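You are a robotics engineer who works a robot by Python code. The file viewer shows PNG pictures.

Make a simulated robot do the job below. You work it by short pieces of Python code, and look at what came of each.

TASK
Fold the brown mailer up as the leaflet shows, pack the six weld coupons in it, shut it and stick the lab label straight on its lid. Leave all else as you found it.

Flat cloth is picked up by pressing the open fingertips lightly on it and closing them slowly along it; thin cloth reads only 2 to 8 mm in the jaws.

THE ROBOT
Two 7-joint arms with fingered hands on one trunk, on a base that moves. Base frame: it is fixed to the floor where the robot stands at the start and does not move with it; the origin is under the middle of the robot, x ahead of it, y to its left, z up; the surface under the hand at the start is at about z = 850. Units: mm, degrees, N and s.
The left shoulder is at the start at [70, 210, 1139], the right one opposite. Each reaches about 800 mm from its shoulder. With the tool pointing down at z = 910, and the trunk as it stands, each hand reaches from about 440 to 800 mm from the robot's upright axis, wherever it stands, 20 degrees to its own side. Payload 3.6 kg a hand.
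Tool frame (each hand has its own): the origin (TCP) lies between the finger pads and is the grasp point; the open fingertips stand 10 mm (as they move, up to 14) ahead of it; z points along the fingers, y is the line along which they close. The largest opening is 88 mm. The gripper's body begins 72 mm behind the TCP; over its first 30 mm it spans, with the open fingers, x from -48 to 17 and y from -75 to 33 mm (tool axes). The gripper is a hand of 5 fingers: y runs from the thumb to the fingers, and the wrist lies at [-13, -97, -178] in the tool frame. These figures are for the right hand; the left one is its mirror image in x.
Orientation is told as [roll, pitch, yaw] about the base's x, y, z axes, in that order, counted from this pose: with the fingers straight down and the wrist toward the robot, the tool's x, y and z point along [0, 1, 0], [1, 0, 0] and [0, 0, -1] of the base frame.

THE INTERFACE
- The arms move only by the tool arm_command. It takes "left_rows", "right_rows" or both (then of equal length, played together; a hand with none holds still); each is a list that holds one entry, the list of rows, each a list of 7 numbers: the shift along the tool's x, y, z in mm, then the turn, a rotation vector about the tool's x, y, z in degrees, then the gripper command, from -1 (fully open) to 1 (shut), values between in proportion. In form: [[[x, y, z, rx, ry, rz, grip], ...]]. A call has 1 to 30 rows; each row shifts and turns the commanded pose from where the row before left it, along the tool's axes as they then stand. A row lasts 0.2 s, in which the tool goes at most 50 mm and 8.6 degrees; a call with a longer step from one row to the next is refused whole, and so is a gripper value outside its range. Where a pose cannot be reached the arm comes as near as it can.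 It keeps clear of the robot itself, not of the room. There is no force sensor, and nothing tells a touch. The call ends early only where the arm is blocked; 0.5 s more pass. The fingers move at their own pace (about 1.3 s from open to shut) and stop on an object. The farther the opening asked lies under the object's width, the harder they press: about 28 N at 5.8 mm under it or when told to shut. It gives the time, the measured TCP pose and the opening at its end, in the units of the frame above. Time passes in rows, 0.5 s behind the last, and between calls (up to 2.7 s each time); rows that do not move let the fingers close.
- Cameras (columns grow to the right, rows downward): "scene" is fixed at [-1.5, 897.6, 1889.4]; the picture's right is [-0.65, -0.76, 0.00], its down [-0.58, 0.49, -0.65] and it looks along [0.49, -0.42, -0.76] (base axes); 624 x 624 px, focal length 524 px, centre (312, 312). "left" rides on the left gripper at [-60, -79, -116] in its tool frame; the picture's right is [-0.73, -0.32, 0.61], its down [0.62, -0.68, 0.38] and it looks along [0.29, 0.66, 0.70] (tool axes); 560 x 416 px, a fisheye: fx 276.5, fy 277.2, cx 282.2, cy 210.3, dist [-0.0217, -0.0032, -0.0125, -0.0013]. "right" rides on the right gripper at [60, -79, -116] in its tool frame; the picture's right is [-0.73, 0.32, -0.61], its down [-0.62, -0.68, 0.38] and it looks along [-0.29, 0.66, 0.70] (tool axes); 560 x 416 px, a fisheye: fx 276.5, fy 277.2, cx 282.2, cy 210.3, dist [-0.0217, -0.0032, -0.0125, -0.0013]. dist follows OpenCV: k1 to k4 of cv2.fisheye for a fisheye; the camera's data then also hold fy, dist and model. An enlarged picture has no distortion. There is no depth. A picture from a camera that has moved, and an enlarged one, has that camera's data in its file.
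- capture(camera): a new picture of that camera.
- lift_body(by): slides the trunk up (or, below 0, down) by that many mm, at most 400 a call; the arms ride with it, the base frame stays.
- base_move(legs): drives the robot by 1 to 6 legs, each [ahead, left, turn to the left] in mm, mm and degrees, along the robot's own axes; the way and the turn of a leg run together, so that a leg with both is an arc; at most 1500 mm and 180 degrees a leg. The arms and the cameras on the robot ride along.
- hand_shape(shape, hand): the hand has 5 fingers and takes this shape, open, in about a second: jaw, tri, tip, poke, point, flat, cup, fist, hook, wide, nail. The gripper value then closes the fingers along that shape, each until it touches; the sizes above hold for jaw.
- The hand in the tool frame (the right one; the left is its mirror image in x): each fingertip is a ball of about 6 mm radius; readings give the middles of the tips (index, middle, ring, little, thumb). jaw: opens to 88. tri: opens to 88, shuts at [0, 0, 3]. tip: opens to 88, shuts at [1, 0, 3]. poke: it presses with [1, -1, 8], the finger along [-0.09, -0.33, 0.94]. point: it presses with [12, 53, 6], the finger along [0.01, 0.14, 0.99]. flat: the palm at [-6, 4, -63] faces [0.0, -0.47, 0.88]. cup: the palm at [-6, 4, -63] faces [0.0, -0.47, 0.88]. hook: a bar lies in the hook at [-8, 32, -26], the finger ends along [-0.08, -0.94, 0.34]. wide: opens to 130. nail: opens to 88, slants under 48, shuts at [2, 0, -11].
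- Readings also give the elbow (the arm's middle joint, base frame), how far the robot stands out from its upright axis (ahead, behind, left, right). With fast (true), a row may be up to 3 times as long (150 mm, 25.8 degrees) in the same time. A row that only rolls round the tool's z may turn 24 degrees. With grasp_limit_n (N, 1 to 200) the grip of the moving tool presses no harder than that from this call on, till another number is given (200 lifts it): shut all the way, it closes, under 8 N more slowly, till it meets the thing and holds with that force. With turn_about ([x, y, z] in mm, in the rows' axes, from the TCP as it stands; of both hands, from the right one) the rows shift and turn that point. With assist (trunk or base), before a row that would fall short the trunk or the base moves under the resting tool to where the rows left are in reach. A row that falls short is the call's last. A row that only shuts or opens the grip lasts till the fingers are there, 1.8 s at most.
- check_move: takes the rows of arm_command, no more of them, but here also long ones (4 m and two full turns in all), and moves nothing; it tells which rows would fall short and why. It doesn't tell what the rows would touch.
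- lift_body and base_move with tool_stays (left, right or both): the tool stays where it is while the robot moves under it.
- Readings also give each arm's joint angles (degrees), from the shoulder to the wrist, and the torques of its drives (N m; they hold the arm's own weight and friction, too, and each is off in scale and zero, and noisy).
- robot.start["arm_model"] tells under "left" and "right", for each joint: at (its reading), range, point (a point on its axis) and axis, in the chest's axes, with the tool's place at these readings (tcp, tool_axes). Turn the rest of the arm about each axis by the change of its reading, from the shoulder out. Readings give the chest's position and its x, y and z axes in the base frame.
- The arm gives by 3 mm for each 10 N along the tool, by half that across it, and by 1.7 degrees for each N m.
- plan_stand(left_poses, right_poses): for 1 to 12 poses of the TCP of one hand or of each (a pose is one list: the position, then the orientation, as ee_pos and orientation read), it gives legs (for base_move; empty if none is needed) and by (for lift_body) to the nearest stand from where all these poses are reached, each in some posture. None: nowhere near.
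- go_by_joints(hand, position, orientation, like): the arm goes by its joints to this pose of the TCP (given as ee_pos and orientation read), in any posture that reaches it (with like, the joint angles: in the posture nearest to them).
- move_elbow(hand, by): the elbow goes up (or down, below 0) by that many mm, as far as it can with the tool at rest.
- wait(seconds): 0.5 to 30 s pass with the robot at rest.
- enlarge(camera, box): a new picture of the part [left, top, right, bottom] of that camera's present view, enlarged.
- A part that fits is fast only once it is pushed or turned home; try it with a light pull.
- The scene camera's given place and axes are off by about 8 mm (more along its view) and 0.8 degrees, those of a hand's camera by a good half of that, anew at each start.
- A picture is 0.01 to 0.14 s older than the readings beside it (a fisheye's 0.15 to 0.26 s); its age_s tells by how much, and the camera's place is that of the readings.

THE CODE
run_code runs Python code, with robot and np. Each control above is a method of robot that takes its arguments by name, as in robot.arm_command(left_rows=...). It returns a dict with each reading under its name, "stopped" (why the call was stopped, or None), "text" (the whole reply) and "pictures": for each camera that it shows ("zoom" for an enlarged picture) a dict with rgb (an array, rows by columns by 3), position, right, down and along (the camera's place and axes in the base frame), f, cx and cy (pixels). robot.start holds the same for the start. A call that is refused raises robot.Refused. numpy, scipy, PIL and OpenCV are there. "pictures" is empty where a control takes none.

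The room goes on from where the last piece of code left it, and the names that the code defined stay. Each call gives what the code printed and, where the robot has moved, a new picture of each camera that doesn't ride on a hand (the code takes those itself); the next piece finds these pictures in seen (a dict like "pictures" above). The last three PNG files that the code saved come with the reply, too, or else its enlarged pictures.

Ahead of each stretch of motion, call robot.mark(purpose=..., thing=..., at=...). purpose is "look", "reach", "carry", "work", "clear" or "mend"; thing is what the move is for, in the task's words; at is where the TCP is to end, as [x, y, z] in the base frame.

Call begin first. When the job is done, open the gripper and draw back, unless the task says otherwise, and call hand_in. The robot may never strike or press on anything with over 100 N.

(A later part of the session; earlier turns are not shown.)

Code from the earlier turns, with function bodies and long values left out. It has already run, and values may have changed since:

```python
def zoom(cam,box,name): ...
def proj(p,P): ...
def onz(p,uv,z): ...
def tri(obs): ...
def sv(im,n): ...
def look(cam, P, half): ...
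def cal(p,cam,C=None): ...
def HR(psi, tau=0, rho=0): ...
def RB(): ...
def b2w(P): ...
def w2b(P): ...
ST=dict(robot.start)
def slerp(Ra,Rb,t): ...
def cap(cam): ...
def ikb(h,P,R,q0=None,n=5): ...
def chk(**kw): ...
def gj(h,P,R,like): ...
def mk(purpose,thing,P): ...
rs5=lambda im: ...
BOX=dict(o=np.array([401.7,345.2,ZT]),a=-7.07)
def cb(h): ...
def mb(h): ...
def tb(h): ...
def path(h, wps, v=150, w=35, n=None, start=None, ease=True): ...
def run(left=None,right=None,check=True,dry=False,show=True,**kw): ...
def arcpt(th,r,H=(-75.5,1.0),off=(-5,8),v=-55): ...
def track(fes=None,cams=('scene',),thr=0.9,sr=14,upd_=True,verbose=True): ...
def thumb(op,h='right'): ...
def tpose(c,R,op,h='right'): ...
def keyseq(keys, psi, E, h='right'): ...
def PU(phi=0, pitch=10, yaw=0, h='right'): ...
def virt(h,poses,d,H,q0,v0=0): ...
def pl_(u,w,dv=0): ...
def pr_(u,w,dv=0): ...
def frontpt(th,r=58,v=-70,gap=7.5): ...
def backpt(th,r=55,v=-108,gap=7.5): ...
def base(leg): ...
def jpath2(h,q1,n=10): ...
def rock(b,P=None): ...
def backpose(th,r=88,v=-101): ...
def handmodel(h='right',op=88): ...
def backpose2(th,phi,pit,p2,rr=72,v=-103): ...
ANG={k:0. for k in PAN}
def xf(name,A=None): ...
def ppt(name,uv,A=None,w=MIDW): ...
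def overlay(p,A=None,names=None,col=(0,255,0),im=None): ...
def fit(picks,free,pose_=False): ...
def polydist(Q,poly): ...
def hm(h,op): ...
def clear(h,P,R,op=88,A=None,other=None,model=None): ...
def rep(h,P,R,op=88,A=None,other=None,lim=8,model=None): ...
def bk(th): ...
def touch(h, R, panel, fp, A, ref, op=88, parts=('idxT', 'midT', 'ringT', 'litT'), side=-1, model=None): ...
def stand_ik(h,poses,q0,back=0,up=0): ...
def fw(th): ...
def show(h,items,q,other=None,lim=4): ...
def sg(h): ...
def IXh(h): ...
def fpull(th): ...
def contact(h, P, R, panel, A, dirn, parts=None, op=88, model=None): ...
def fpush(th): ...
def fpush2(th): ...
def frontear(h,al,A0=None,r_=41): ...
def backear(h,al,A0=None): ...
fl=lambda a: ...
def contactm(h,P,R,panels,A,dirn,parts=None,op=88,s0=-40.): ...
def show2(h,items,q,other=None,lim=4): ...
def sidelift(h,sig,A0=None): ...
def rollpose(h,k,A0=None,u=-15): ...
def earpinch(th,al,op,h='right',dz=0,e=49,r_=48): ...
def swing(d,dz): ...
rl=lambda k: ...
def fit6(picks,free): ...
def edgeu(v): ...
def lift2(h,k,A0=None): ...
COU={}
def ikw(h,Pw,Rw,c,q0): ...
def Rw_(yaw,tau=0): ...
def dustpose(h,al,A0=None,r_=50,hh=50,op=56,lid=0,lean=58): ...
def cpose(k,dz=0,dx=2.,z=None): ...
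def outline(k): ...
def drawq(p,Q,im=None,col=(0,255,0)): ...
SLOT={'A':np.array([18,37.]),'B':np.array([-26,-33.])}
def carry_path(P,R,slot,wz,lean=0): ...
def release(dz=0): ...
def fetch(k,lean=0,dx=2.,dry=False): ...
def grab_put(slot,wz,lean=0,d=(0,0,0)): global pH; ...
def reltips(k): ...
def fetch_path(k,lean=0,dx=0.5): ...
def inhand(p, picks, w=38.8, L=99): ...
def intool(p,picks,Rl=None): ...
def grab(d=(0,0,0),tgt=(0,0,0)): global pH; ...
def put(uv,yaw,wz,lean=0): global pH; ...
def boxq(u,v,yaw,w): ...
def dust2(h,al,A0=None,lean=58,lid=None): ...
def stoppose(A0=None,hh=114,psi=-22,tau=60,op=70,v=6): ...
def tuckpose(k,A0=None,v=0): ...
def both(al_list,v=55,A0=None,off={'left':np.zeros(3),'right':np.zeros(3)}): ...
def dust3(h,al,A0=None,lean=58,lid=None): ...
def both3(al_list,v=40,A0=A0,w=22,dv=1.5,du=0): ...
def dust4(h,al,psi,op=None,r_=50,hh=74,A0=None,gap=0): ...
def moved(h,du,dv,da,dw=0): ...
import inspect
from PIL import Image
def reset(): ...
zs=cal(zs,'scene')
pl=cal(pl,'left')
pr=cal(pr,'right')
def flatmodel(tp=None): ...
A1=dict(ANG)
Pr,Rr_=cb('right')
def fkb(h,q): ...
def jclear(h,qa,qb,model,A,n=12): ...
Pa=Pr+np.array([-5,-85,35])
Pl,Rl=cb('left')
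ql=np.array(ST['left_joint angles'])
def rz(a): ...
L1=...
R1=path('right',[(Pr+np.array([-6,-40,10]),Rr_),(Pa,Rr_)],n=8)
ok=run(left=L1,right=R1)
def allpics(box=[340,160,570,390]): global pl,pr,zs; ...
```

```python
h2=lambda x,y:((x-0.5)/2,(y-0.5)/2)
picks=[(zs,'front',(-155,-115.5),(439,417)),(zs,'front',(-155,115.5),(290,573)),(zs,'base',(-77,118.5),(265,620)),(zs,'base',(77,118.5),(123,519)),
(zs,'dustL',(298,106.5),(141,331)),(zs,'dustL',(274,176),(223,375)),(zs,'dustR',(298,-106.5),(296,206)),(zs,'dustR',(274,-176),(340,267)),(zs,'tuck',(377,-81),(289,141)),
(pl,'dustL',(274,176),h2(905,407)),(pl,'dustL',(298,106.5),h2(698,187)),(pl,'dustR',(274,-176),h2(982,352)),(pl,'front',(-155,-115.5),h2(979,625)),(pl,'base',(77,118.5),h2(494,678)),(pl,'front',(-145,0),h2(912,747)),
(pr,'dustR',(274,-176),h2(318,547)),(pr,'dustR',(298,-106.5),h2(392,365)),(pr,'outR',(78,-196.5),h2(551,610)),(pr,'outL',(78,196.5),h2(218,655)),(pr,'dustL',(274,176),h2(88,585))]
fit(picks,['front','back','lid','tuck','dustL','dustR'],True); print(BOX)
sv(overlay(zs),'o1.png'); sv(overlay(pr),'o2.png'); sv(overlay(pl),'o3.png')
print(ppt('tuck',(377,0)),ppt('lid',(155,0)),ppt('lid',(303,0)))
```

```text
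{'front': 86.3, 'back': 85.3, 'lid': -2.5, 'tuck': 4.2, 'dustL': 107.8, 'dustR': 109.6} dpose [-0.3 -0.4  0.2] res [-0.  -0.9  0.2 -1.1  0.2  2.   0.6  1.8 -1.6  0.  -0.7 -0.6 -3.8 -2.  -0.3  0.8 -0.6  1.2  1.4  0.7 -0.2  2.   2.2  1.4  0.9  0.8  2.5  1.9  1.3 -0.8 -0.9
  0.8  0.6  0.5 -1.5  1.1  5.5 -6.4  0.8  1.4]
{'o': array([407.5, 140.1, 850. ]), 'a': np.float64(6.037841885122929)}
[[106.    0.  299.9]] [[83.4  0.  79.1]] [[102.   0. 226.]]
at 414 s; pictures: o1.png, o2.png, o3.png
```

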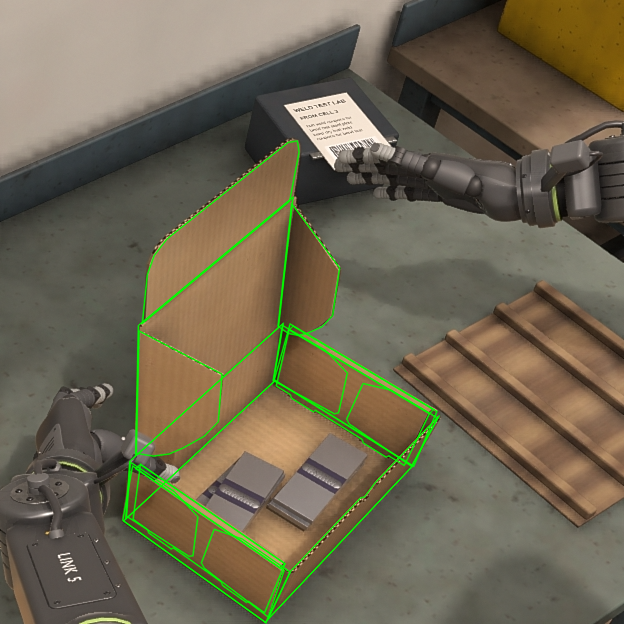

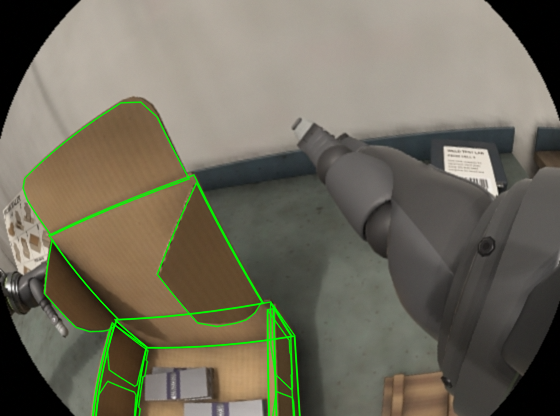

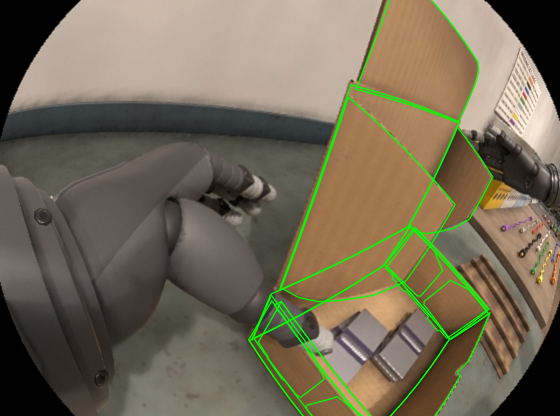

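```python
z1=cal(look('scene',np.array([0,10,20.]),110) if False else zoom('scene',[400,305,490,395],'a.png'),'scene')
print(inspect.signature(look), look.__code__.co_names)
z2=cal(zoom('left',[300,270,460,416],'b.png'),'left')
z3=cal(zoom('right',[110,320,290,416],'c.png'),'right')
print(z1['rgb'].shape,z2['rgb'].shape,z3['rgb'].shape, SLOT, COU[0])
```

```text
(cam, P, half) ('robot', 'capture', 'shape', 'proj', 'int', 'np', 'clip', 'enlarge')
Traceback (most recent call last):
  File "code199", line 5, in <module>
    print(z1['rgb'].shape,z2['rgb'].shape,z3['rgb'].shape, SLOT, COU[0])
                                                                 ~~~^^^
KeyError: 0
at 414 s; pictures: a.png, b.png, c.png
```

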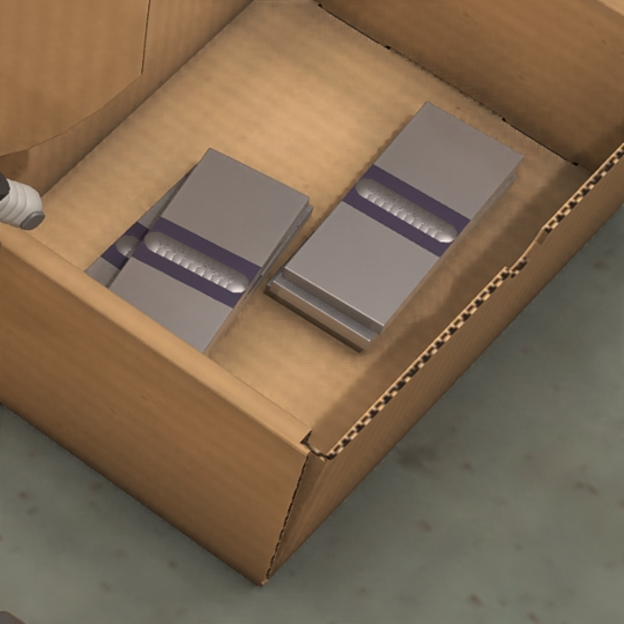

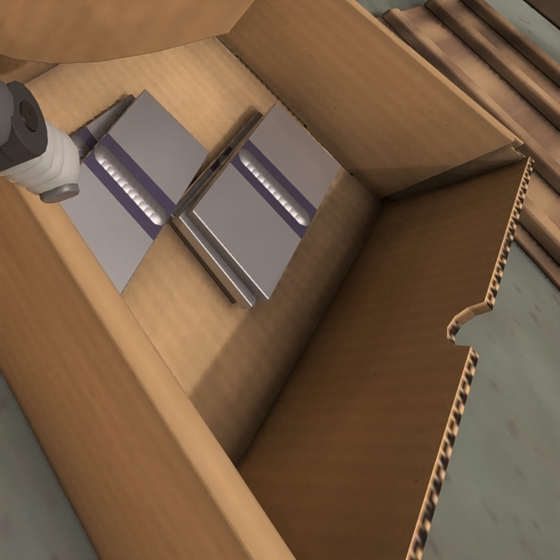

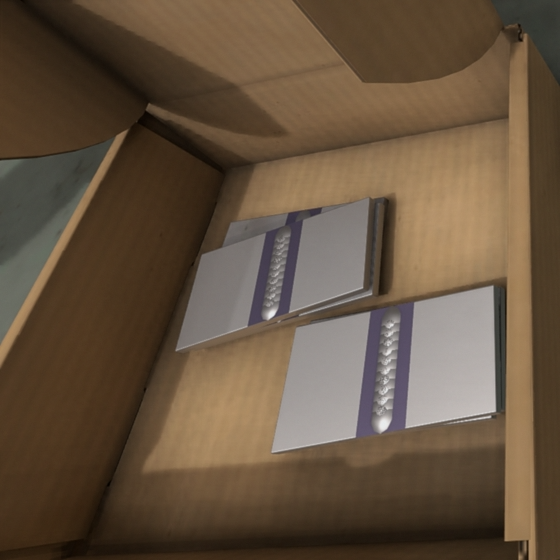

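```python
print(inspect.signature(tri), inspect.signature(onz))
def T3(*obs):
    try: r=tri(list(obs))
    except Exception as e: r=tri(*obs)
    return r
for nm,obs in {'Ltop rear-right':[(z1,(209,149)),(z2,(145,90)),(z3,(369,198))],'Ltop front-right':[(z1,(308,197)),(z2,(207,151)),(z3,(365,288))],
 'Ltop front-left':[(z2,(121,293)),(z3,(176,350))],
 'Rtop rear-right':[(z1,(427,101)),(z2,(274,104)),(z3,(494,286))],'Rtop front-right':[(z1,(523,156)),(z2,(341,167)),(z3,(496,413))],
 'Rtop front-left':[(z1,(384,326)),(z2,(267,299)),(z3,(273,452))],'Rtop rear-left':[(z1,(285,266)),(z2,(193,209)),(z3,(297,326))]}.items():
    r=T3(*obs); P=r[0] if isinstance(r,tuple) else r
    print(nm,w2b(P), r[1] if isinstance(r,tuple) else '')
for w_ in (10,15,20,25): print(w_,w2b(onz(z3,(202,254),850+w_)),w2b(onz(z3,(230,222),850+w_)),w2b(onz(z3,(176,350),850+w_)))
```

```text
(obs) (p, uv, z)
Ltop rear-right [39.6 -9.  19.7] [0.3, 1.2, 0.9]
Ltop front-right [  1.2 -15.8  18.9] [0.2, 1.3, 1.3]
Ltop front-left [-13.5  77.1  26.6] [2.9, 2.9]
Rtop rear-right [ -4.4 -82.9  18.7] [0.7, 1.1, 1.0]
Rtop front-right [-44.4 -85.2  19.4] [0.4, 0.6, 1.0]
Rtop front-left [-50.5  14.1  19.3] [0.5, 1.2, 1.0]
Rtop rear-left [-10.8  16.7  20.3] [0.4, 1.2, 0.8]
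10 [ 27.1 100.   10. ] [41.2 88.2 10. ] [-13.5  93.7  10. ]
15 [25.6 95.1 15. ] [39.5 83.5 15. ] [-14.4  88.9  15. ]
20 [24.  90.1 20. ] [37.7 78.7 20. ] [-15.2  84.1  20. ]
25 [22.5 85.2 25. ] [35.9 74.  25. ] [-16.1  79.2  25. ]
at 414 s; pictures: none, as the robot has not moved
```

```python
FM=flatmodel(); FT=np.array(ST['right_fingertips'],float); TM=FT[1]
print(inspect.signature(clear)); 
def tipP(tip,psi=0,tau=10,rho=0,k=1):
    R=HR(psi,tau,rho); return np.array(tip,float)-R@FT[k],R
P,R=tipP((72,0,172))
c=clear('right',P,R,88,ANG,None,FM) if False else None
for nm,al,ut,psi in (('dustR',109,72,0),('dustR',82,72,0),('dustL',108,56,0),('dustL',82,56,0),('dustL',82,56,8)):
    A=dict(ANG);A[nm]=al; s=-1 if nm=='dustR' else 1
    for v in range(0,130,1):
        P,R=tipP((ut,s*v,172),psi)
        t=rep('right',P,R,A=A,model=FM,lim=0.5)
        if t: print(nm,al,psi,'v',s*v,P.round(),rep('right',P,R,A=A,model=FM,lim=12)); break
q0=np.array(ST['right_joint angles'])
for tip in [(0,-20,200),(-20,-30,200),(-40,-40,200)]:
    P,R=tipP(tip)
    qb=ikb('right',P,R,q0=np.array([80,30,-104,100,50,-57,70.]));print(tip,P,qb)
    jclear('right',q0,qb[0],FM,ANG,n=8)
```

```text
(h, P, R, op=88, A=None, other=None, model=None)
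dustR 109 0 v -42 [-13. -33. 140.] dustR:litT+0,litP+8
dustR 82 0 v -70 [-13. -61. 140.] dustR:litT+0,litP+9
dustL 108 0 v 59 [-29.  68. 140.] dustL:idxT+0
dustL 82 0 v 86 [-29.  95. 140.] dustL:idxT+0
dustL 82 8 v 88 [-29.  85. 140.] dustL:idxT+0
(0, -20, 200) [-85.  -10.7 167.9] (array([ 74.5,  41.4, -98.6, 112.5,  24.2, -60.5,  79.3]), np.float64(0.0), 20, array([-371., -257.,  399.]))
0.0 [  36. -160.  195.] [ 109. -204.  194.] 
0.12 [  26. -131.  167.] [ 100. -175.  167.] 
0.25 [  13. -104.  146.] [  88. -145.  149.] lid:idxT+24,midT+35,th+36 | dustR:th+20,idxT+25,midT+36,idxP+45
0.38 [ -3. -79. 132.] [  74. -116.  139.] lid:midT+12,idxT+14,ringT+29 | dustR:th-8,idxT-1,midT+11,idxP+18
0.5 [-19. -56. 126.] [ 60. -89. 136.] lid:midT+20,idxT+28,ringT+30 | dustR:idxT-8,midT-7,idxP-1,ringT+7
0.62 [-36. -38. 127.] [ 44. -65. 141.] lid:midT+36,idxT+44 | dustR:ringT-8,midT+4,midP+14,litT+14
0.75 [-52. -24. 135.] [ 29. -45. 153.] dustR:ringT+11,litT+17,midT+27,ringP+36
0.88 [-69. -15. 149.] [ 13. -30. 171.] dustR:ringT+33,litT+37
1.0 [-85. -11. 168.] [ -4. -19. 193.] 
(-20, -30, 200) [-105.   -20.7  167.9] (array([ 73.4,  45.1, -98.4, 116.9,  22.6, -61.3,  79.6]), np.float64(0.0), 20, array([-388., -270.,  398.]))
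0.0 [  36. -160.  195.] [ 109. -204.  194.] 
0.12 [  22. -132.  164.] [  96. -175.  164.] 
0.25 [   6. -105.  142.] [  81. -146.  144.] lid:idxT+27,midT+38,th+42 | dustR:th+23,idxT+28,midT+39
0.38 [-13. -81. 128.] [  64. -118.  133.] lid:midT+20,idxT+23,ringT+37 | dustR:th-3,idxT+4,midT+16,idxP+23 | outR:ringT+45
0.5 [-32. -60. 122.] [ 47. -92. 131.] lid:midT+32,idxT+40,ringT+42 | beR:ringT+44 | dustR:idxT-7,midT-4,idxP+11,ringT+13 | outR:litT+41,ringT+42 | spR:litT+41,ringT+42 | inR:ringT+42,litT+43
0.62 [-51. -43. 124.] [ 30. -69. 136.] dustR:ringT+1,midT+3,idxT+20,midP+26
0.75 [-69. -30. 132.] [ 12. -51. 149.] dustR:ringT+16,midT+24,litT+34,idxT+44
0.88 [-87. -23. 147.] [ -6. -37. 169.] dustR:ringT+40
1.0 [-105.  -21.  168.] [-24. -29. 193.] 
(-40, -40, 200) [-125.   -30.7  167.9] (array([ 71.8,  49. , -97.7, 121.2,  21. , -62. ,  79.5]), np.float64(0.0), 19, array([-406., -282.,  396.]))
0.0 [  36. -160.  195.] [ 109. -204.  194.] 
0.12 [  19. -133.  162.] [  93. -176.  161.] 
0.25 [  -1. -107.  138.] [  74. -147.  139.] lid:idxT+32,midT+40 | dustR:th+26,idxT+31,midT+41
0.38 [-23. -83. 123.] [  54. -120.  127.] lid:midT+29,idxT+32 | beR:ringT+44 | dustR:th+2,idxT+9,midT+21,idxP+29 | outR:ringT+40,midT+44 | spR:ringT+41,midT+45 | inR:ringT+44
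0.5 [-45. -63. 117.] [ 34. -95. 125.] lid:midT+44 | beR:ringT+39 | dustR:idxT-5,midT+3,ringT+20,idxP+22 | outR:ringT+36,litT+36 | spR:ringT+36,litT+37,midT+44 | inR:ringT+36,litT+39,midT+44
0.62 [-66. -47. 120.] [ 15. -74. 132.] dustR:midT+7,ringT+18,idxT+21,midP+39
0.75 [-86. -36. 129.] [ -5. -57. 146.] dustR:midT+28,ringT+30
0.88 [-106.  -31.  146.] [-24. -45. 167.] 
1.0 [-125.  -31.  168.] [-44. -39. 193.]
at 414 s; pictures: none, as the robot has not moved
```

```python
Pc,Rc=cb('right')
Pt,Rt=tipP((5,-30,195))
def clr(S,h='right',A=None,model=None,lim=15,step=1):
    for i,(P,R,g) in enumerate(S):
        if i%step: continue
        t=rep(h,P,R,op=44*(1-g),A=A,model=model,lim=lim)
        if t: print(i,P.round(),t)
for mid,s in (((-50,-140,185),0.3),((-60,-120,150),0.5),((-70,-150,180),0.7),((-60,-150,200),0.0)):
    S=path('right',[(np.array(mid,float),slerp(Rc,Rt,s)),(Pt,Rt)],v=170,w=35)
    print(mid,s,len(S)); clr(S,model=FM,lim=20)
    print(run(right=S,dry=True))
```

```text
(-50, -140, 185) 0.3 10
6 [-68. -68. 172.] dustR:midT+12
7 [-73. -49. 168.] dustR:midT+18
CHECK: every row is in reach
right 
False
(-60, -120, 150) 0.5 10
6 [-69. -76. 156.] dustR:midT+16,idxT+18
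7 [-73. -54. 159.] dustR:midT+15
CHECK: every row is in reach
right 
False
(-70, -150, 180) 0.7 11
8 [-76. -71. 170.] dustR:midT+17
CHECK: every row is in reach
right 
False
(-60, -150, 200) 0.0 13
9 [-74. -57. 173.] dustR:midT+16
CHECK: every row is in reach
right 
False
at 414 s; pictures: scene
```

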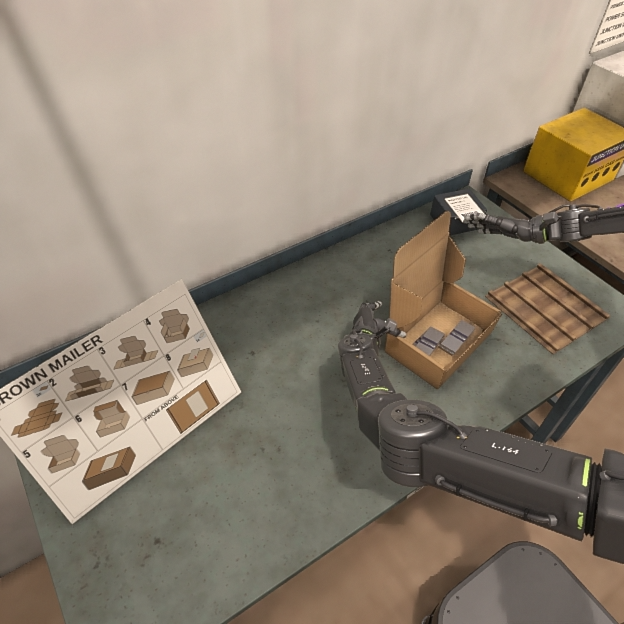

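```python
print(np.array(ST['left_fingertips']))
RLs=rz(-4)@Rl
for ut in (94,96,98,100):
    PLs=np.array([ut,101,54.])-RLs@np.array([-5,49,2.5])
    print(ut,PLs,(PLs+RLs@np.array([0,-50,1])).round(),rep('left',PLs,RLs,lim=8))
PLs=np.array([97,101,54.])-RLs@np.array([-5,49,2.5])
print(ikb('left',PLs,RLs,q0=np.array(ST['left_joint angles'])))
SL=path('left',[(PLs+np.array([14,12,22]),RLs),(PLs,RLs)],n=14); clr(SL,'left',lim=9)
P1,R1_=tipP((0,-32,188));P2,_=tipP((70,-32,173))
SR_=path('right',[(np.array([-65,-128,172.]),slerp(Rc,R1_,.45)),(P1,R1_),(P2,R1_)],n=14); clr(SR_,model=FM,lim=20)
run(left=SL,right=SR_,dry=True)
```

```text
[[ -4.8  45.6   3.9]
 [  8.1  49.5   3.3]
 [ 24.7  49.8   0.1]
 [ 35.7  46.9 -14.6]
 [  0.3 -50.    1.1]]
94 [ 49.1 121.3  51.1] [  2. 137.  51.] back:idxT+3 | beL:idxT+4 | outL:idxT+6
96 [ 51.1 121.3  51.1] [  4. 137.  51.] back:idxT+5 | beL:idxT+5
98 [ 53.1 121.3  51.1] [  6. 137.  51.] back:idxT+7 | beL:idxT+7
100 [ 55.1 121.3  51.1] [  8. 137.  51.] 
(array([ 57.6,  17. , -98.1,  29.7,   5.5,  35.1, 132.5]), np.float64(0.0), 28, array([-211.,  387.,  305.]))
12 [ 54. 123.  54.] back:idxT+8 | beL:idxT+8
13 [ 52. 121.  51.] back:idxT+6 | beL:idxT+6 | outL:thT+9
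7 [-75. -73. 164.] dustR:midT+19
12 [-27. -23. 144.] dustR:litT+7
13 [-15. -23. 141.] lid:midT+17 | dustR:litT+9,litP+16
CHECK: every row is in reach
left
at 414 s; pictures: scene
```

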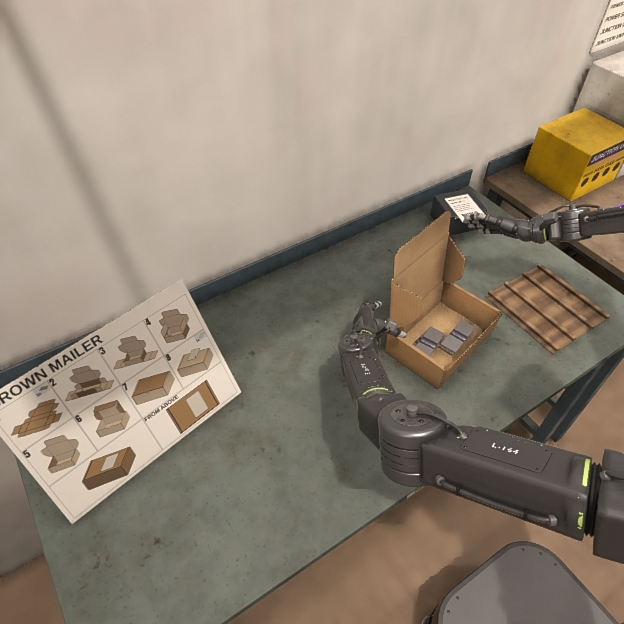

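```python
PLs=np.array([97,99,54.])-RLs@np.array([-5,49,2.5])
P1,R1_=tipP((0,-28,188));P2,_=tipP((70,-28,173));P3,_=tipP((72,-71,172))
SR_=path('right',[(np.array([-65,-128,172.]),slerp(Rc,R1_,.45)),(P1,R1_),(P2,R1_)],n=14)
SR_+=path('right',[(P3,R1_)],n=5,start=SR_[-1]) if False else [(P2+(P3-P2)*s,R1_,-1) for s in (.15,.4,.65,.87,1)]
SL=path('left',[(PLs+np.array([14,12,22]),RLs),(PLs,RLs)],n=14)
mk('work','brown mailer right dust flap',P3)
ok=run(left=SL,right=SR_)
if ok:
    print(np.array(ST['right_fingertips'])-FT); print(tb('right'),tb('left'))
```

```text
left box [ 54.2 118.4  49.3] ori [-58.3   0.1 -13.3] open 86.1 q [ 57.  14. -99.  24.   7.  39. 132.] dev [ 2.  -0.9 -1.8] 0.6
right box [-13.7 -62.4 140.7] ori [  0.  -10.3   6.1] open 80.5 q [  89.   34. -120.   92.   28.  -38.   88.] dev [-0.7 -0.7  0.8] 0.3
[[ 0.   0.   0. ]
 [ 0.   0.   0. ]
 [ 0.   0.   0. ]
 [-0.1  0.1 -0.8]
 [ 0.4  0.2 -0.4]]
[[  61.   -52.3  175.9]
 [  71.2  -71.6  173.2]
 [  63.2  -89.4  175.1]
 [  43.5 -107.8  182.2]
 [  26.   -27.5  188.7]] [[ 95.3  97.8  51.3]
 [101.4 103.4  40.6]
 [105.4 114.1  28.1]
 [109.7 132.7  27. ]
 [  6.8 134.2  48.6]]
at 419 s; pictures: scene
```

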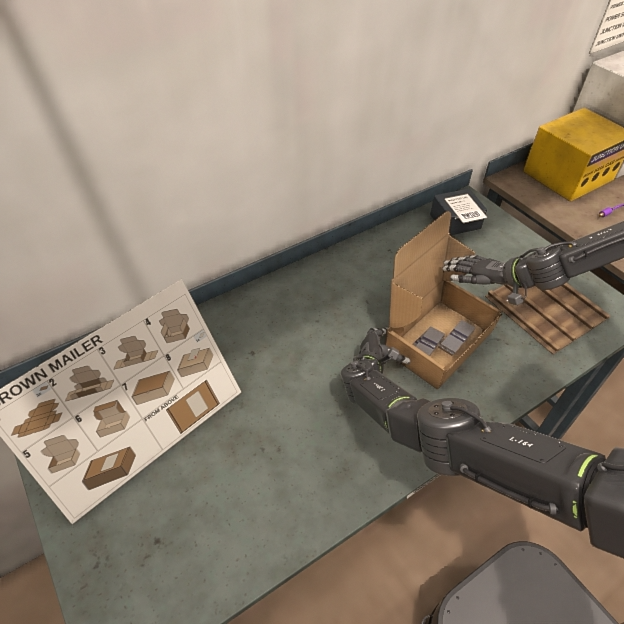

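```python
allpics()
A=dict(ANG);A['dustR']=82
sv(overlay(zs,A,['base','front','lid','dustL','dustR','tuck']),'zs.png')
```

```text
at 419 s; pictures: pl.png, pr.png, zs.png
```

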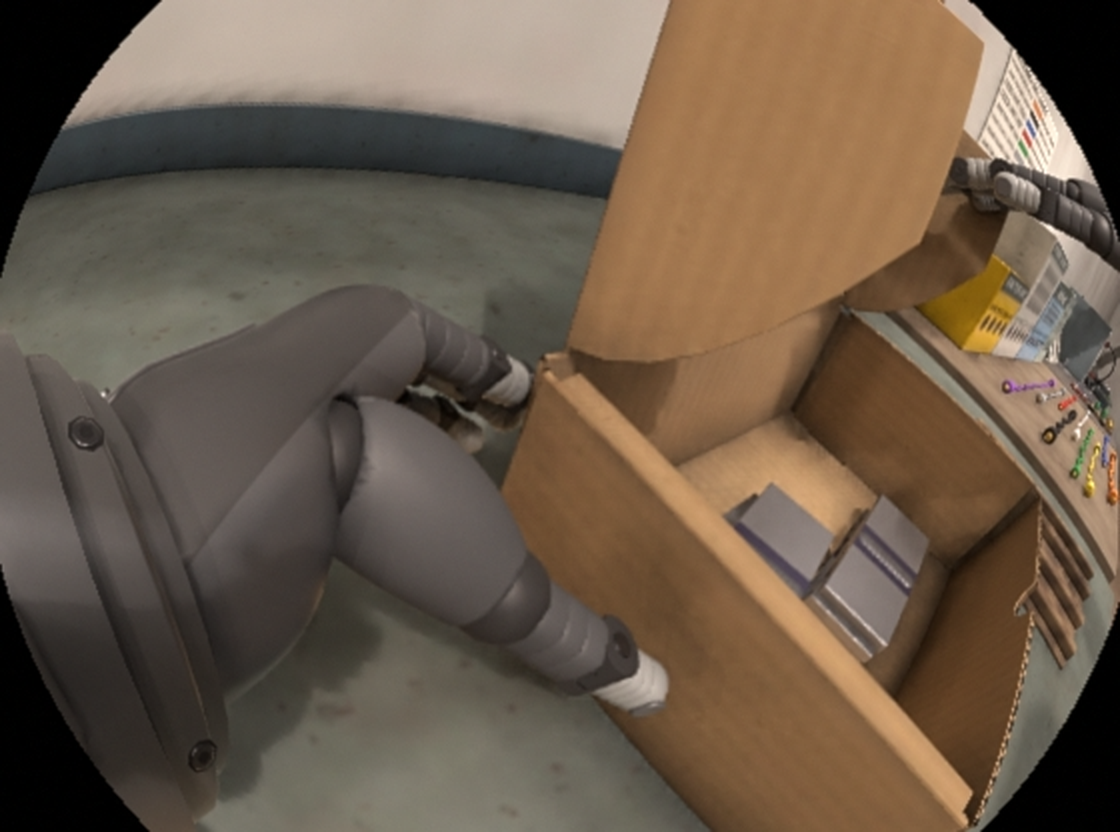

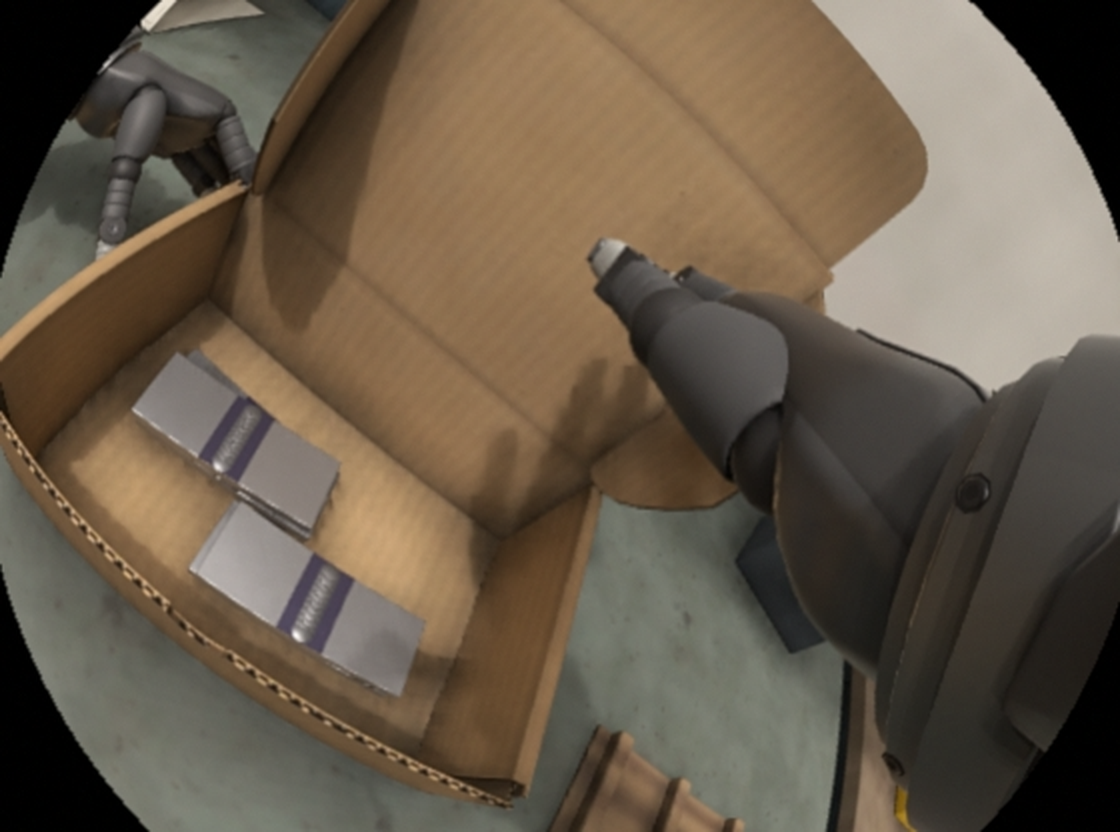

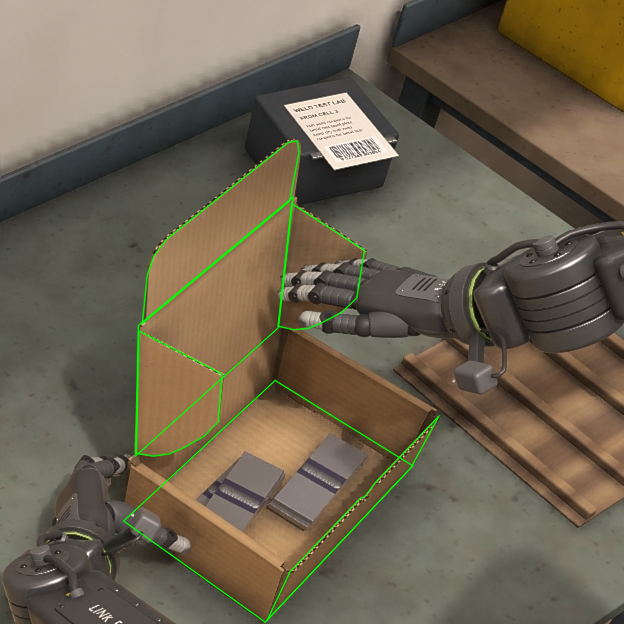

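```python
P4,_=tipP((55,45,172));P5,_=tipP((55,87,172))
S=path('right',[(P4,R1_)],v=170)+[(P4+(P5-P4)*s,R1_,-1) for s in (.3,.55,.75,.9,1)]
S=path('right',[(P4,R1_),(P5,R1_)],n=10)
for s in S: print(s[0].round(),end=' ')
mk('work','brown mailer left dust flap',P5)
ok=run(right=S)
if ok: print(np.array(ST['right_fingertips'])-FT)
```

```text
[-14. -53. 140.] [-17. -35. 140.] [-19. -18. 140.] [-22.  -0. 140.] [-25.  17. 140.] [-27.  35. 140.] [-30.  52. 140.] [-30.  70. 140.] [-30.  87. 140.] [-30.  96. 140.] left box [ 54.3 118.7  49.3] ori [-58.3   0.1 -13.3] open 86.1 q [ 57.  14. -99.  25.   6.  38. 132.] dev [ 2.2 -0.6 -1.8] 0.6
right box [-31.   97.6 142. ] ori [  0.1 -10.3   6. ] open 80.5 q [  85.   15. -116.   93.   28.  -57.   97.] dev [-0.9  1.3  2.1] 0.3
[[ 0.3  0.8  1.1]
 [ 0.   0.   0. ]
 [ 0.   0.   0. ]
 [-0.4  0.8 -0.6]
 [ 0.4  0.2 -0.4]]
at 422 s; pictures: scene
```

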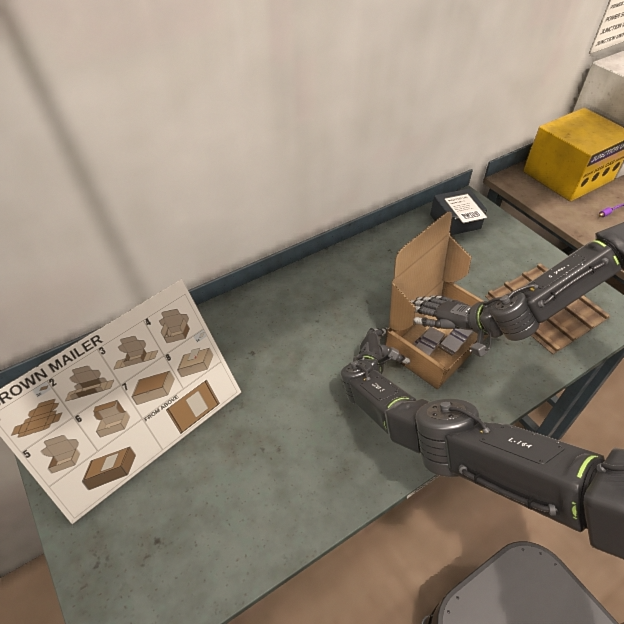

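```python
allpics()
A=dict(ANG);A['dustR']=97;A['dustL']=82
sv(overlay(zs,A,['base','front','lid','dustL','dustR','tuck']),'zs.png')
```

```text
at 422 s; pictures: pl.png, pr.png, zs.png
```

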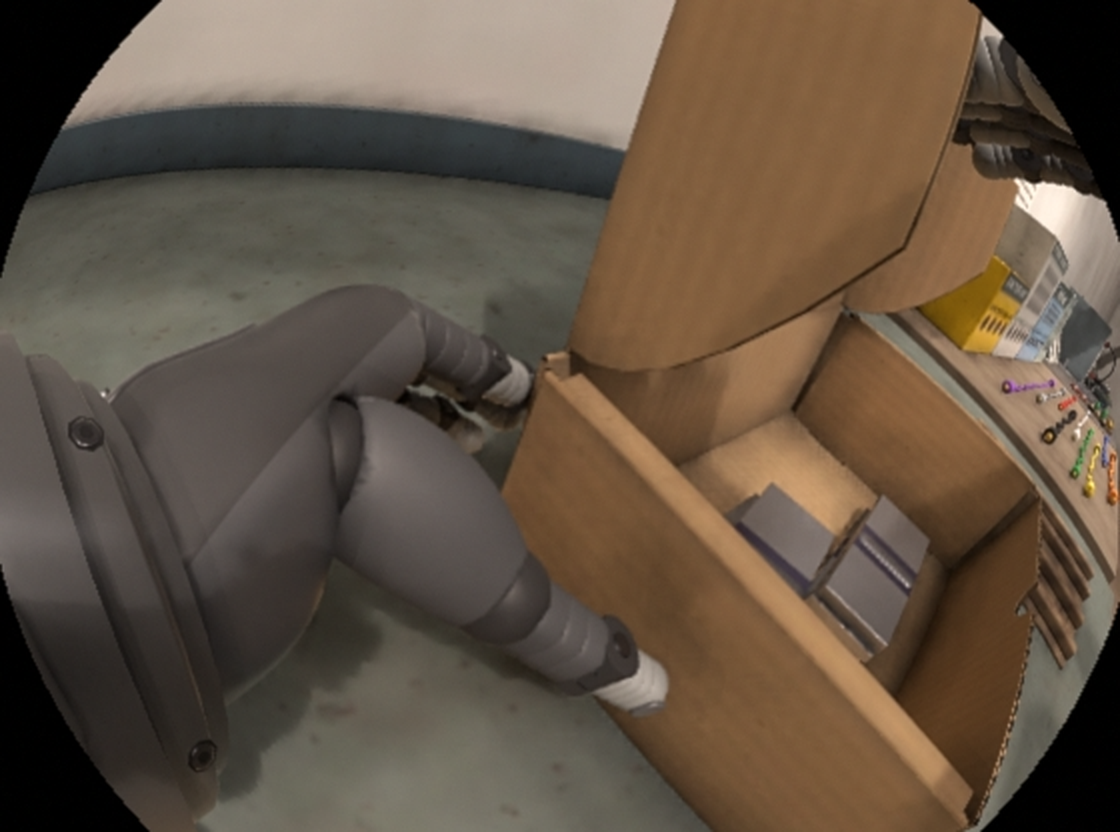

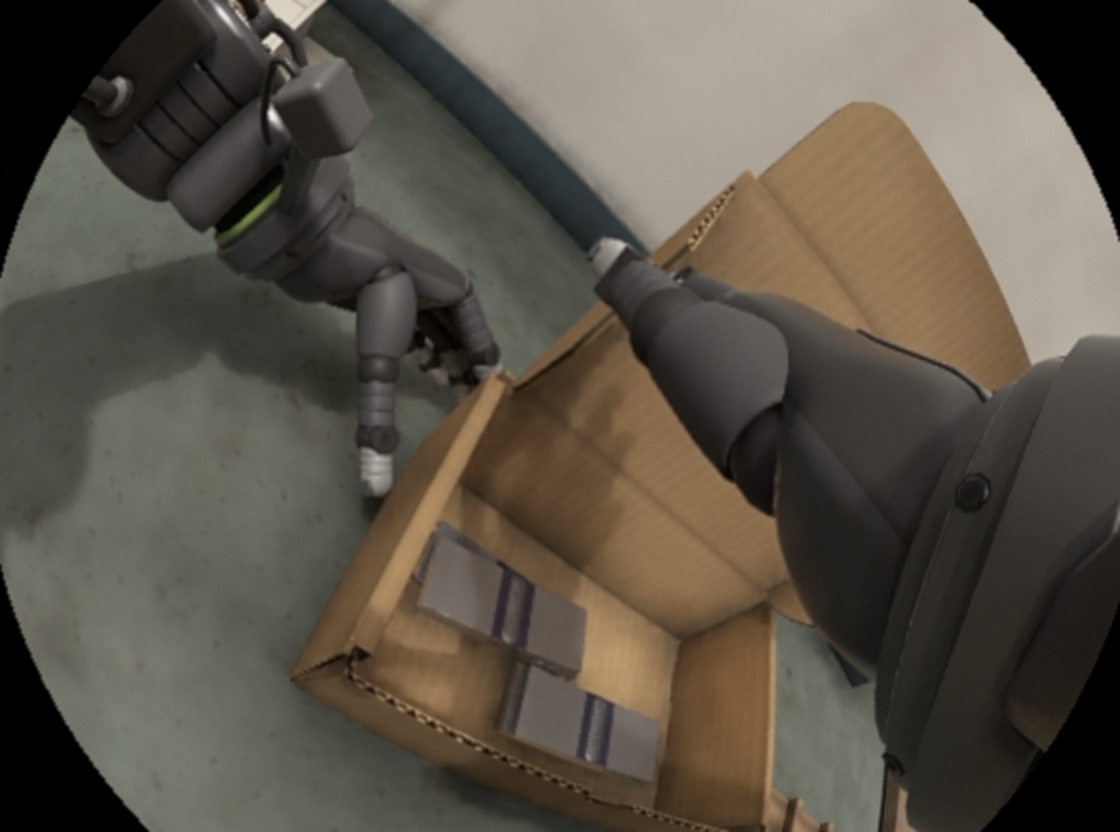

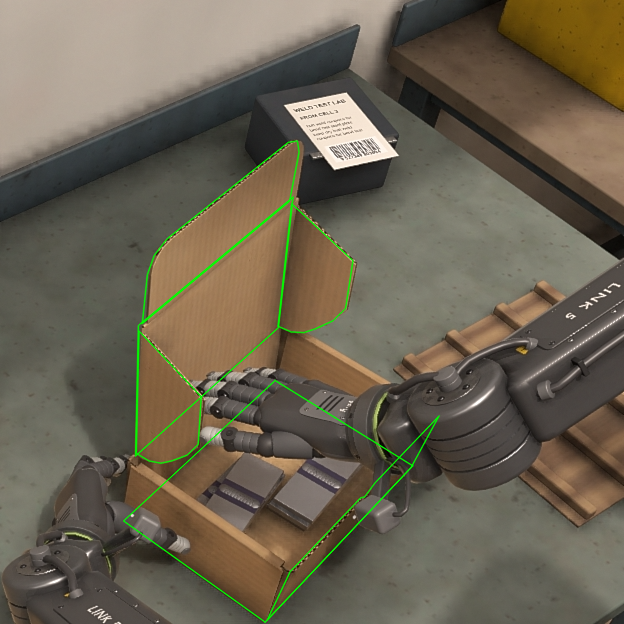

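```python
from PIL import ImageDraw
def drawhand(p,h='right',model=None,scale=1):
    model=model or FM
    P,R=mb(h); Q=np.array([b2w(P+R@x) for x in model[1]])
    im=Image.fromarray(p['rgb']); d=ImageDraw.Draw(im)
    for n_,q in zip(model[0],Q):
        if n_[:3] in('idx','mid','rin','lit','th'):
            uv=np.array(proj(p,q)).ravel(); d.ellipse([uv[0]-2,uv[1]-2,uv[0]+2,uv[1]+2],fill=(0,255,0) if n_[:3]!='mid' else (255,0,0))
    return im
z1=cal(zoom('scene',[405,280,485,360],'a.png'),'scene'); drawhand(z1).save('a.png')
z2=cal(zoom('left',[450,0,560,110],'b.png'),'left'); drawhand(z2).save('b.png')
```

```text
at 422 s; pictures: a.png, b.png
```

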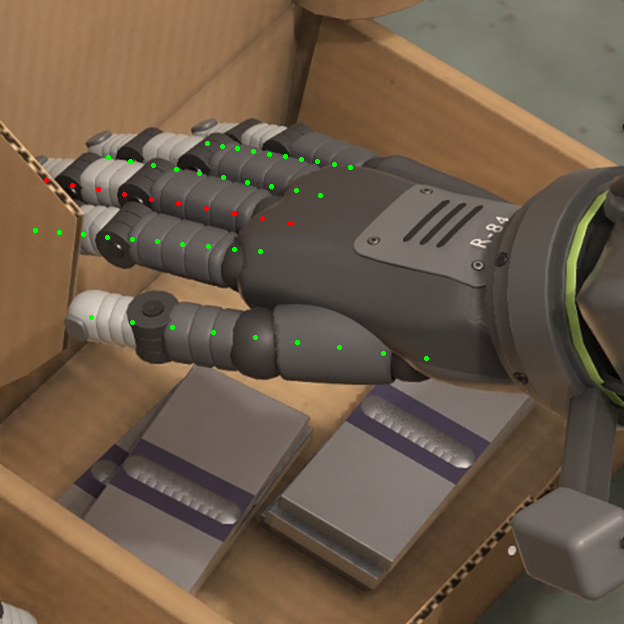

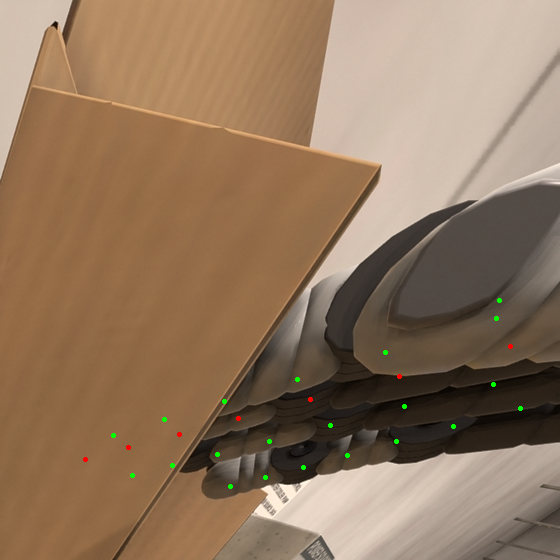

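```python
ANG.update(dustL=96,dustR=96)
GF=38.
fp=np.array([0,np.cos(np.radians(GF)),np.sin(np.radians(GF))]); np_=np.array([0,-fp[2],fp[1]])
V0=12.
def Aof(lam,th,back=None):
    A=dict(ANG); 
    if back is not None: A['back']=back
    A['lid']=lam+90-A['back']; A['tuck']=th; return A
def edgepose(lam,th,gam,d=17,press=0):
    A=Aof(lam,th); E=ppt('tuck',(377,V0),A,w=0).ravel(); R=HR(0,GF-gam)
    K=TM-d*fp+(8.8-press)*np_
    return E-R@K,R
def facepose(lam,th,gam,r,press=0,back=None):
    A=Aof(lam,th,back); C=ppt('tuck',(303+r,V0),A,w=-(6.3-press)).ravel(); R=HR(0,GF-gam)
    return C-R@TM,R
KEY=[(-7.2,4.2,28,0),(0,14,26,1),(5,28,18,3),(7,45,8,4),(8,65,2,4),(9,82,-2,4)]
for k in KEY:
    P,R=edgepose(*k[:3],press=k[3]); print(k,P,(P+R@TM),rep('right',P,R,A=Aof(k[0],k[1]),model=FM,lim=6))
for k in [(10,85,-2,57),(15,98,-2,55),(30,101,0,53),(50,101,4,51),(62,100,6,49),(68,99,8,48)]:
    P,R=facepose(*k,press=3); print(k,P,(P+R@TM),rep('right',P,R,A=Aof(k[0],k[1]),model=FM,lim=8),ppt('tuck',(377,0),Aof(k[0],k[1]),w=0))
P0,R0_=edgepose(-7.2,4.2,28)
wp=[(tipP((42,45,185))[0],R1_),(tipP((55,20,290))[0],R1_),(P0+np.array([-25,0,28]),R0_),(P0+np.array([6,0,12]),R0_),(P0+np.array([4,0,2]),R0_)]
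S=path('right',wp,v=170); clr(S,model=FM,lim=14); print(len(S))
S2=S+[(*edgepose(*k[:3],press=k[3]),-1) for k in KEY]
print(chk(right=[(P,R) for P,R,g in S[2::3]]+[edgepose(*k[:3],press=k[3]) for k in KEY]+[facepose(*k) for k in [(15,98,-2,55),(30,101,0,53),(50,101,4,51),(68,99,8,48)]]))
```

```text
(-7.2, 4.2, 28, 0) [ 41.3  21.3 267.5] [126.4  12.  299.6] tuck:idxT+0,ringT+0,midT+1,litT+3
(0, 14, 26, 1) [  1.7  21.3 263.8] [ 85.6  12.  298.8] tuck:idxT-1,ringT-1,midT+1,litT+3
(5, 28, 18, 3) [-28.8  21.3 243.3] [ 49.3  12.  289.7] tuck:idxT-3,ringT-3,midT-1,litT+3
(7, 45, 8, 4) [-43.5  21.3 215.9] [ 25.4  12.  275.1] tuck:idxT-4,ringT-3,midT-2,litT+3
(8, 65, 2, 4) [-52.8  21.3 186.8] [  9.6  12.  252.9] tuck:idxT-4,ringT-3,midT-2,litT+3
(9, 82, -2, 4) [-54.6  21.3 160.5] [  3.1  12.  230.8] tuck:idxT-4,ringT-3,midT-2,litT+4
(10, 85, -2, 57) [-57.1  21.3 154.3] [  0.5  12.  224.6] tuck:idxT-5,ringT-5,midT-3,litT+4 [[-16.1   0.  219.8]]
(15, 98, -2, 55) [-65.   21.3 134.7] [ -7.4  12.  204.9] tuck:midT-3,ringT-2,idxT-1,litT+6 [[-23.6   0.  194.5]]
(30, 101, 0, 53) [-93.7  21.3 107.9] [-33.7  12.  176.1] tuck:midT-3,ringT+1,idxT+2 [[-47.4   0.  159.8]]
(50, 101, 4, 51) [-123.5   21.3   68.1] [-58.8  12.  131.9] tuck:midT-3,ringT+3,idxT+5 [[-67.1   0.  110.2]]
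(62, 100, 6, 49) [-133.7   21.3   41.9] [-66.9  12.  103.5] tuck:midT-3,ringT+4,idxT+7 [[-71.5   0.   78.7]]
(68, 99, 8, 48) [-138.1   21.3   29.7] [-69.2  12.   88.9] front:idxT+1,ringT+3,midT+4 | tuck:midT-3,ringT+5,idxT+7 [[-71.8   0.   62.8]]
0 [-35.  81. 145.] dustL:idxT+1
7 [ 42.  21. 282.] tuck:idxT+13,ringT+13
8 [ 45.  21. 270.] tuck:litT+3,idxT+3,ringT+4,midT+5
9
every row is in reach
right fingertips at the last pose, as now bent (base frame): [[322.0, 163.0, 938.0], [333.0, 145.0, 940.0], [328.0, 126.0, 939.0], [308.0, 105.0, 938.0], [281.0, 183.0, 939.0]]
at 422 s; pictures: scene
```

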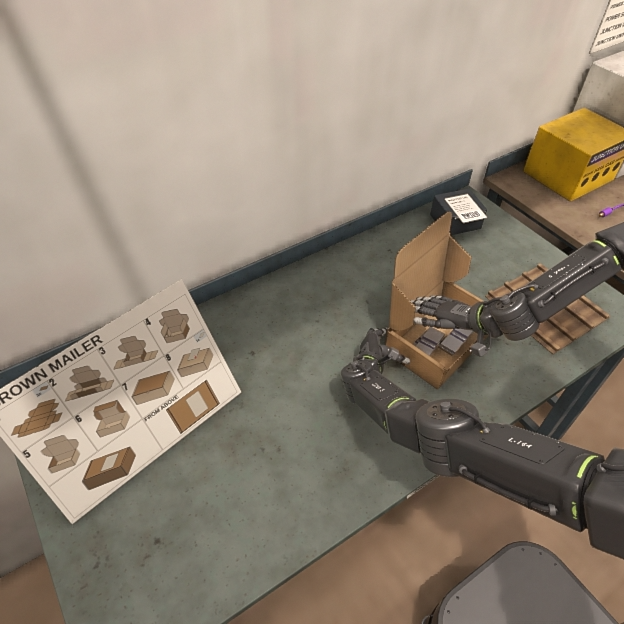

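```python
wp=[(tipP((42,48,182))[0],R1_),(tipP((55,20,290))[0],R1_),(P0+np.array([-35,0,34]),R0_),(P0+np.array([2,0,20]),R0_),(P0+np.array([3,0,3]),R0_)]
S=path('right',wp,v=130); clr(S,model=FM,lim=14); print(len(S))
mk('reach','brown mailer tuck flap',S[-1][0])
ok=run(right=S)
if ok: print(np.array(ST['right_fingertips'])-FT, tb('right'))
```

```text
0 [-34.  85. 143.] dustL:idxT-3
10 [ 44.  21. 283.] tuck:idxT+14
11 [ 44.  21. 271.] tuck:idxT+4,ringT+4,litT+4,midT+5
12
left box [ 54.2 118.6  49.5] ori [-58.3   0.1 -13.3] open 86.1 q [ 58.  15. -99.  26.   7.  38. 132.] dev [ 2.1 -0.7 -1.6] 0.6
right box [ 43.4  19.9 271.8] ori [  0.1 -10.3   6.1] open 80.5 q [ 101.   21. -113.   85.   55.  -46.   73.] dev [-1.  -1.4  1.3] 0.3
[[ 0.   0.9  0.3]
 [ 0.   0.   0. ]
 [ 0.   0.   0. ]
 [-0.4  0.8 -0.6]
 [ 0.4  0.2 -0.4]] [[119.   29.9 306.9]
 [128.2  10.6 304.3]
 [120.3  -7.2 306.2]
 [101.3 -25.9 313.1]
 [ 83.1  54.6 319.8]]
at 425 s; pictures: scene
```

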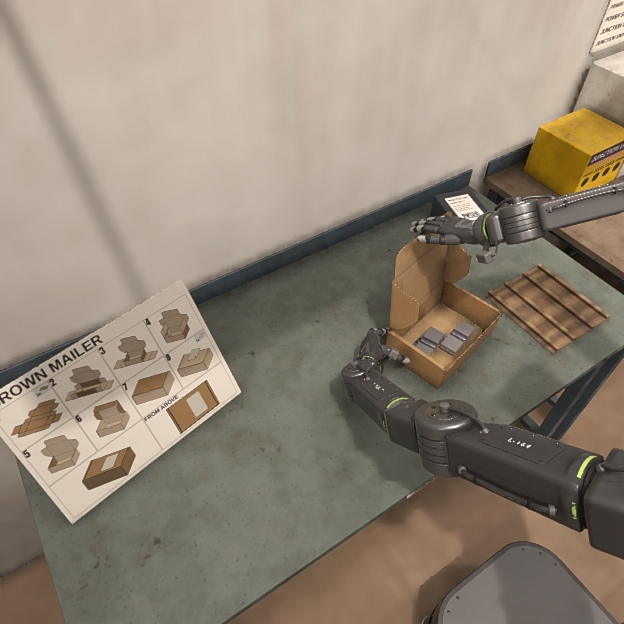

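```python
allpics()
sv(overlay(zs,ANG,['base','front','lid','dustL','dustR','tuck']),'zs.png')
z1=cal(look('scene',ppt('tuck',(377,V0)).ravel(),40),'scene'); sv(overlay(z1,ANG,['tuck']),'pl.png')
sv(overlay(pr,ANG,['base','front','lid','dustL','dustR','tuck']),'pr.png')
```

```text
at 425 s; pictures: zs.png, pl.png, pr.png
```

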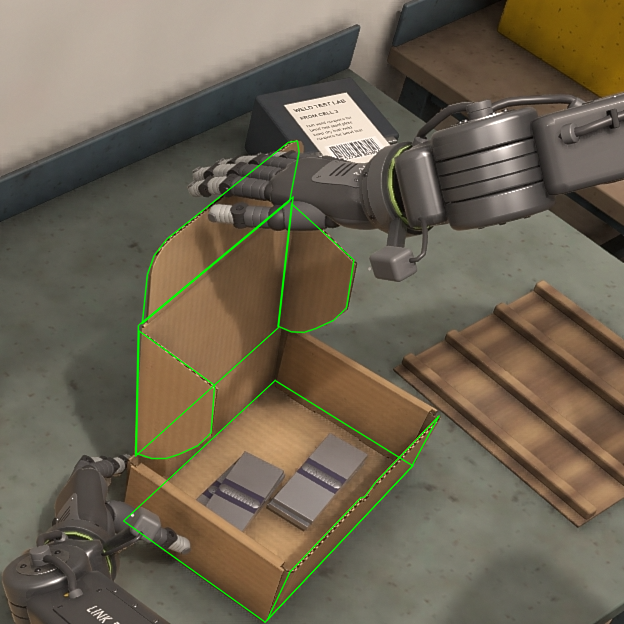

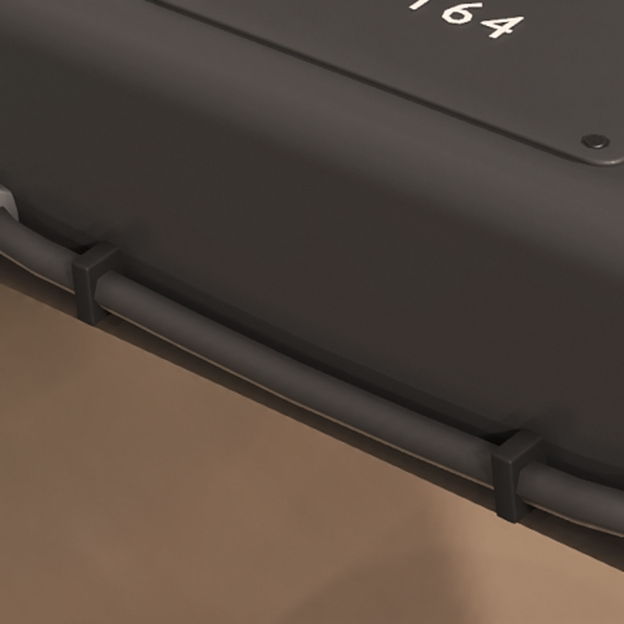

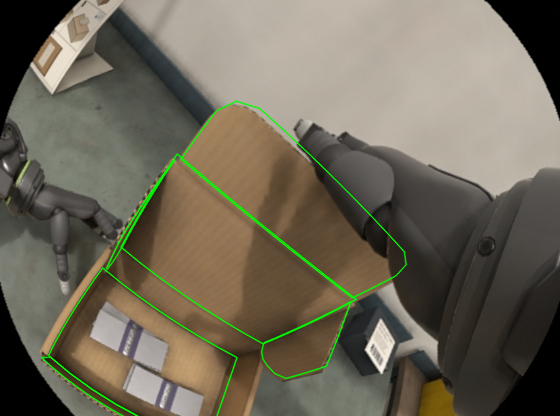

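```python
from scipy.interpolate import PchipInterpolator
KEY=np.array([(-7.2,4.2,28,2),(0,14,26,4),(5,28,18,6),(7,45,8,7),(8,65,2,7),(9,82,-2,6)],float)
KI=PchipInterpolator(np.arange(len(KEY)),KEY)
def ep(s):
    k=KI(s);P,R=edgepose(*k[:3],press=k[3]);return (P,R,-1)
S=[ep(s) for s in (0,.2,.5,.85,1.2,1.55,1.9,2.25,2.6,2.85,3)]
mk('work','brown mailer tuck flap',S[-1][0])
ok=run(right=S)
if ok: print(np.array(ST['right_fingertips'])-FT, tb('right'))
```

```text
left box [ 51.3 119.3  52. ] ori [-58.3   0.  -13.3] open 86.1 q [ 57.  13. -99.  22.   7.  40. 132.] dev [-0.9 -0.   0.9] 0.6
right box [-47.7  21.1 220.7] ori [ -0.1 -32.1   5.8] open 0.0 q [  86.   34. -115.  114.   -2.  -65.  107.] dev [-3.8 -0.2  7.8] 2.1
[[-0.5  1.6 -0.2]
 [ 0.9  0.3 -0.1]
 [-0.6  2.1 -1. ]
 [-0.4  0.8 -0.6]
 [ 0.4  0.2 -0.4]] [[  9.9  30.4 282.2]
 [ 19.2  12.4 282.6]
 [ 12.   -6.9 283.2]
 [ -9.6 -24.8 280.7]
 [-28.4  55.8 280. ]]
at 428 s; pictures: scene
```

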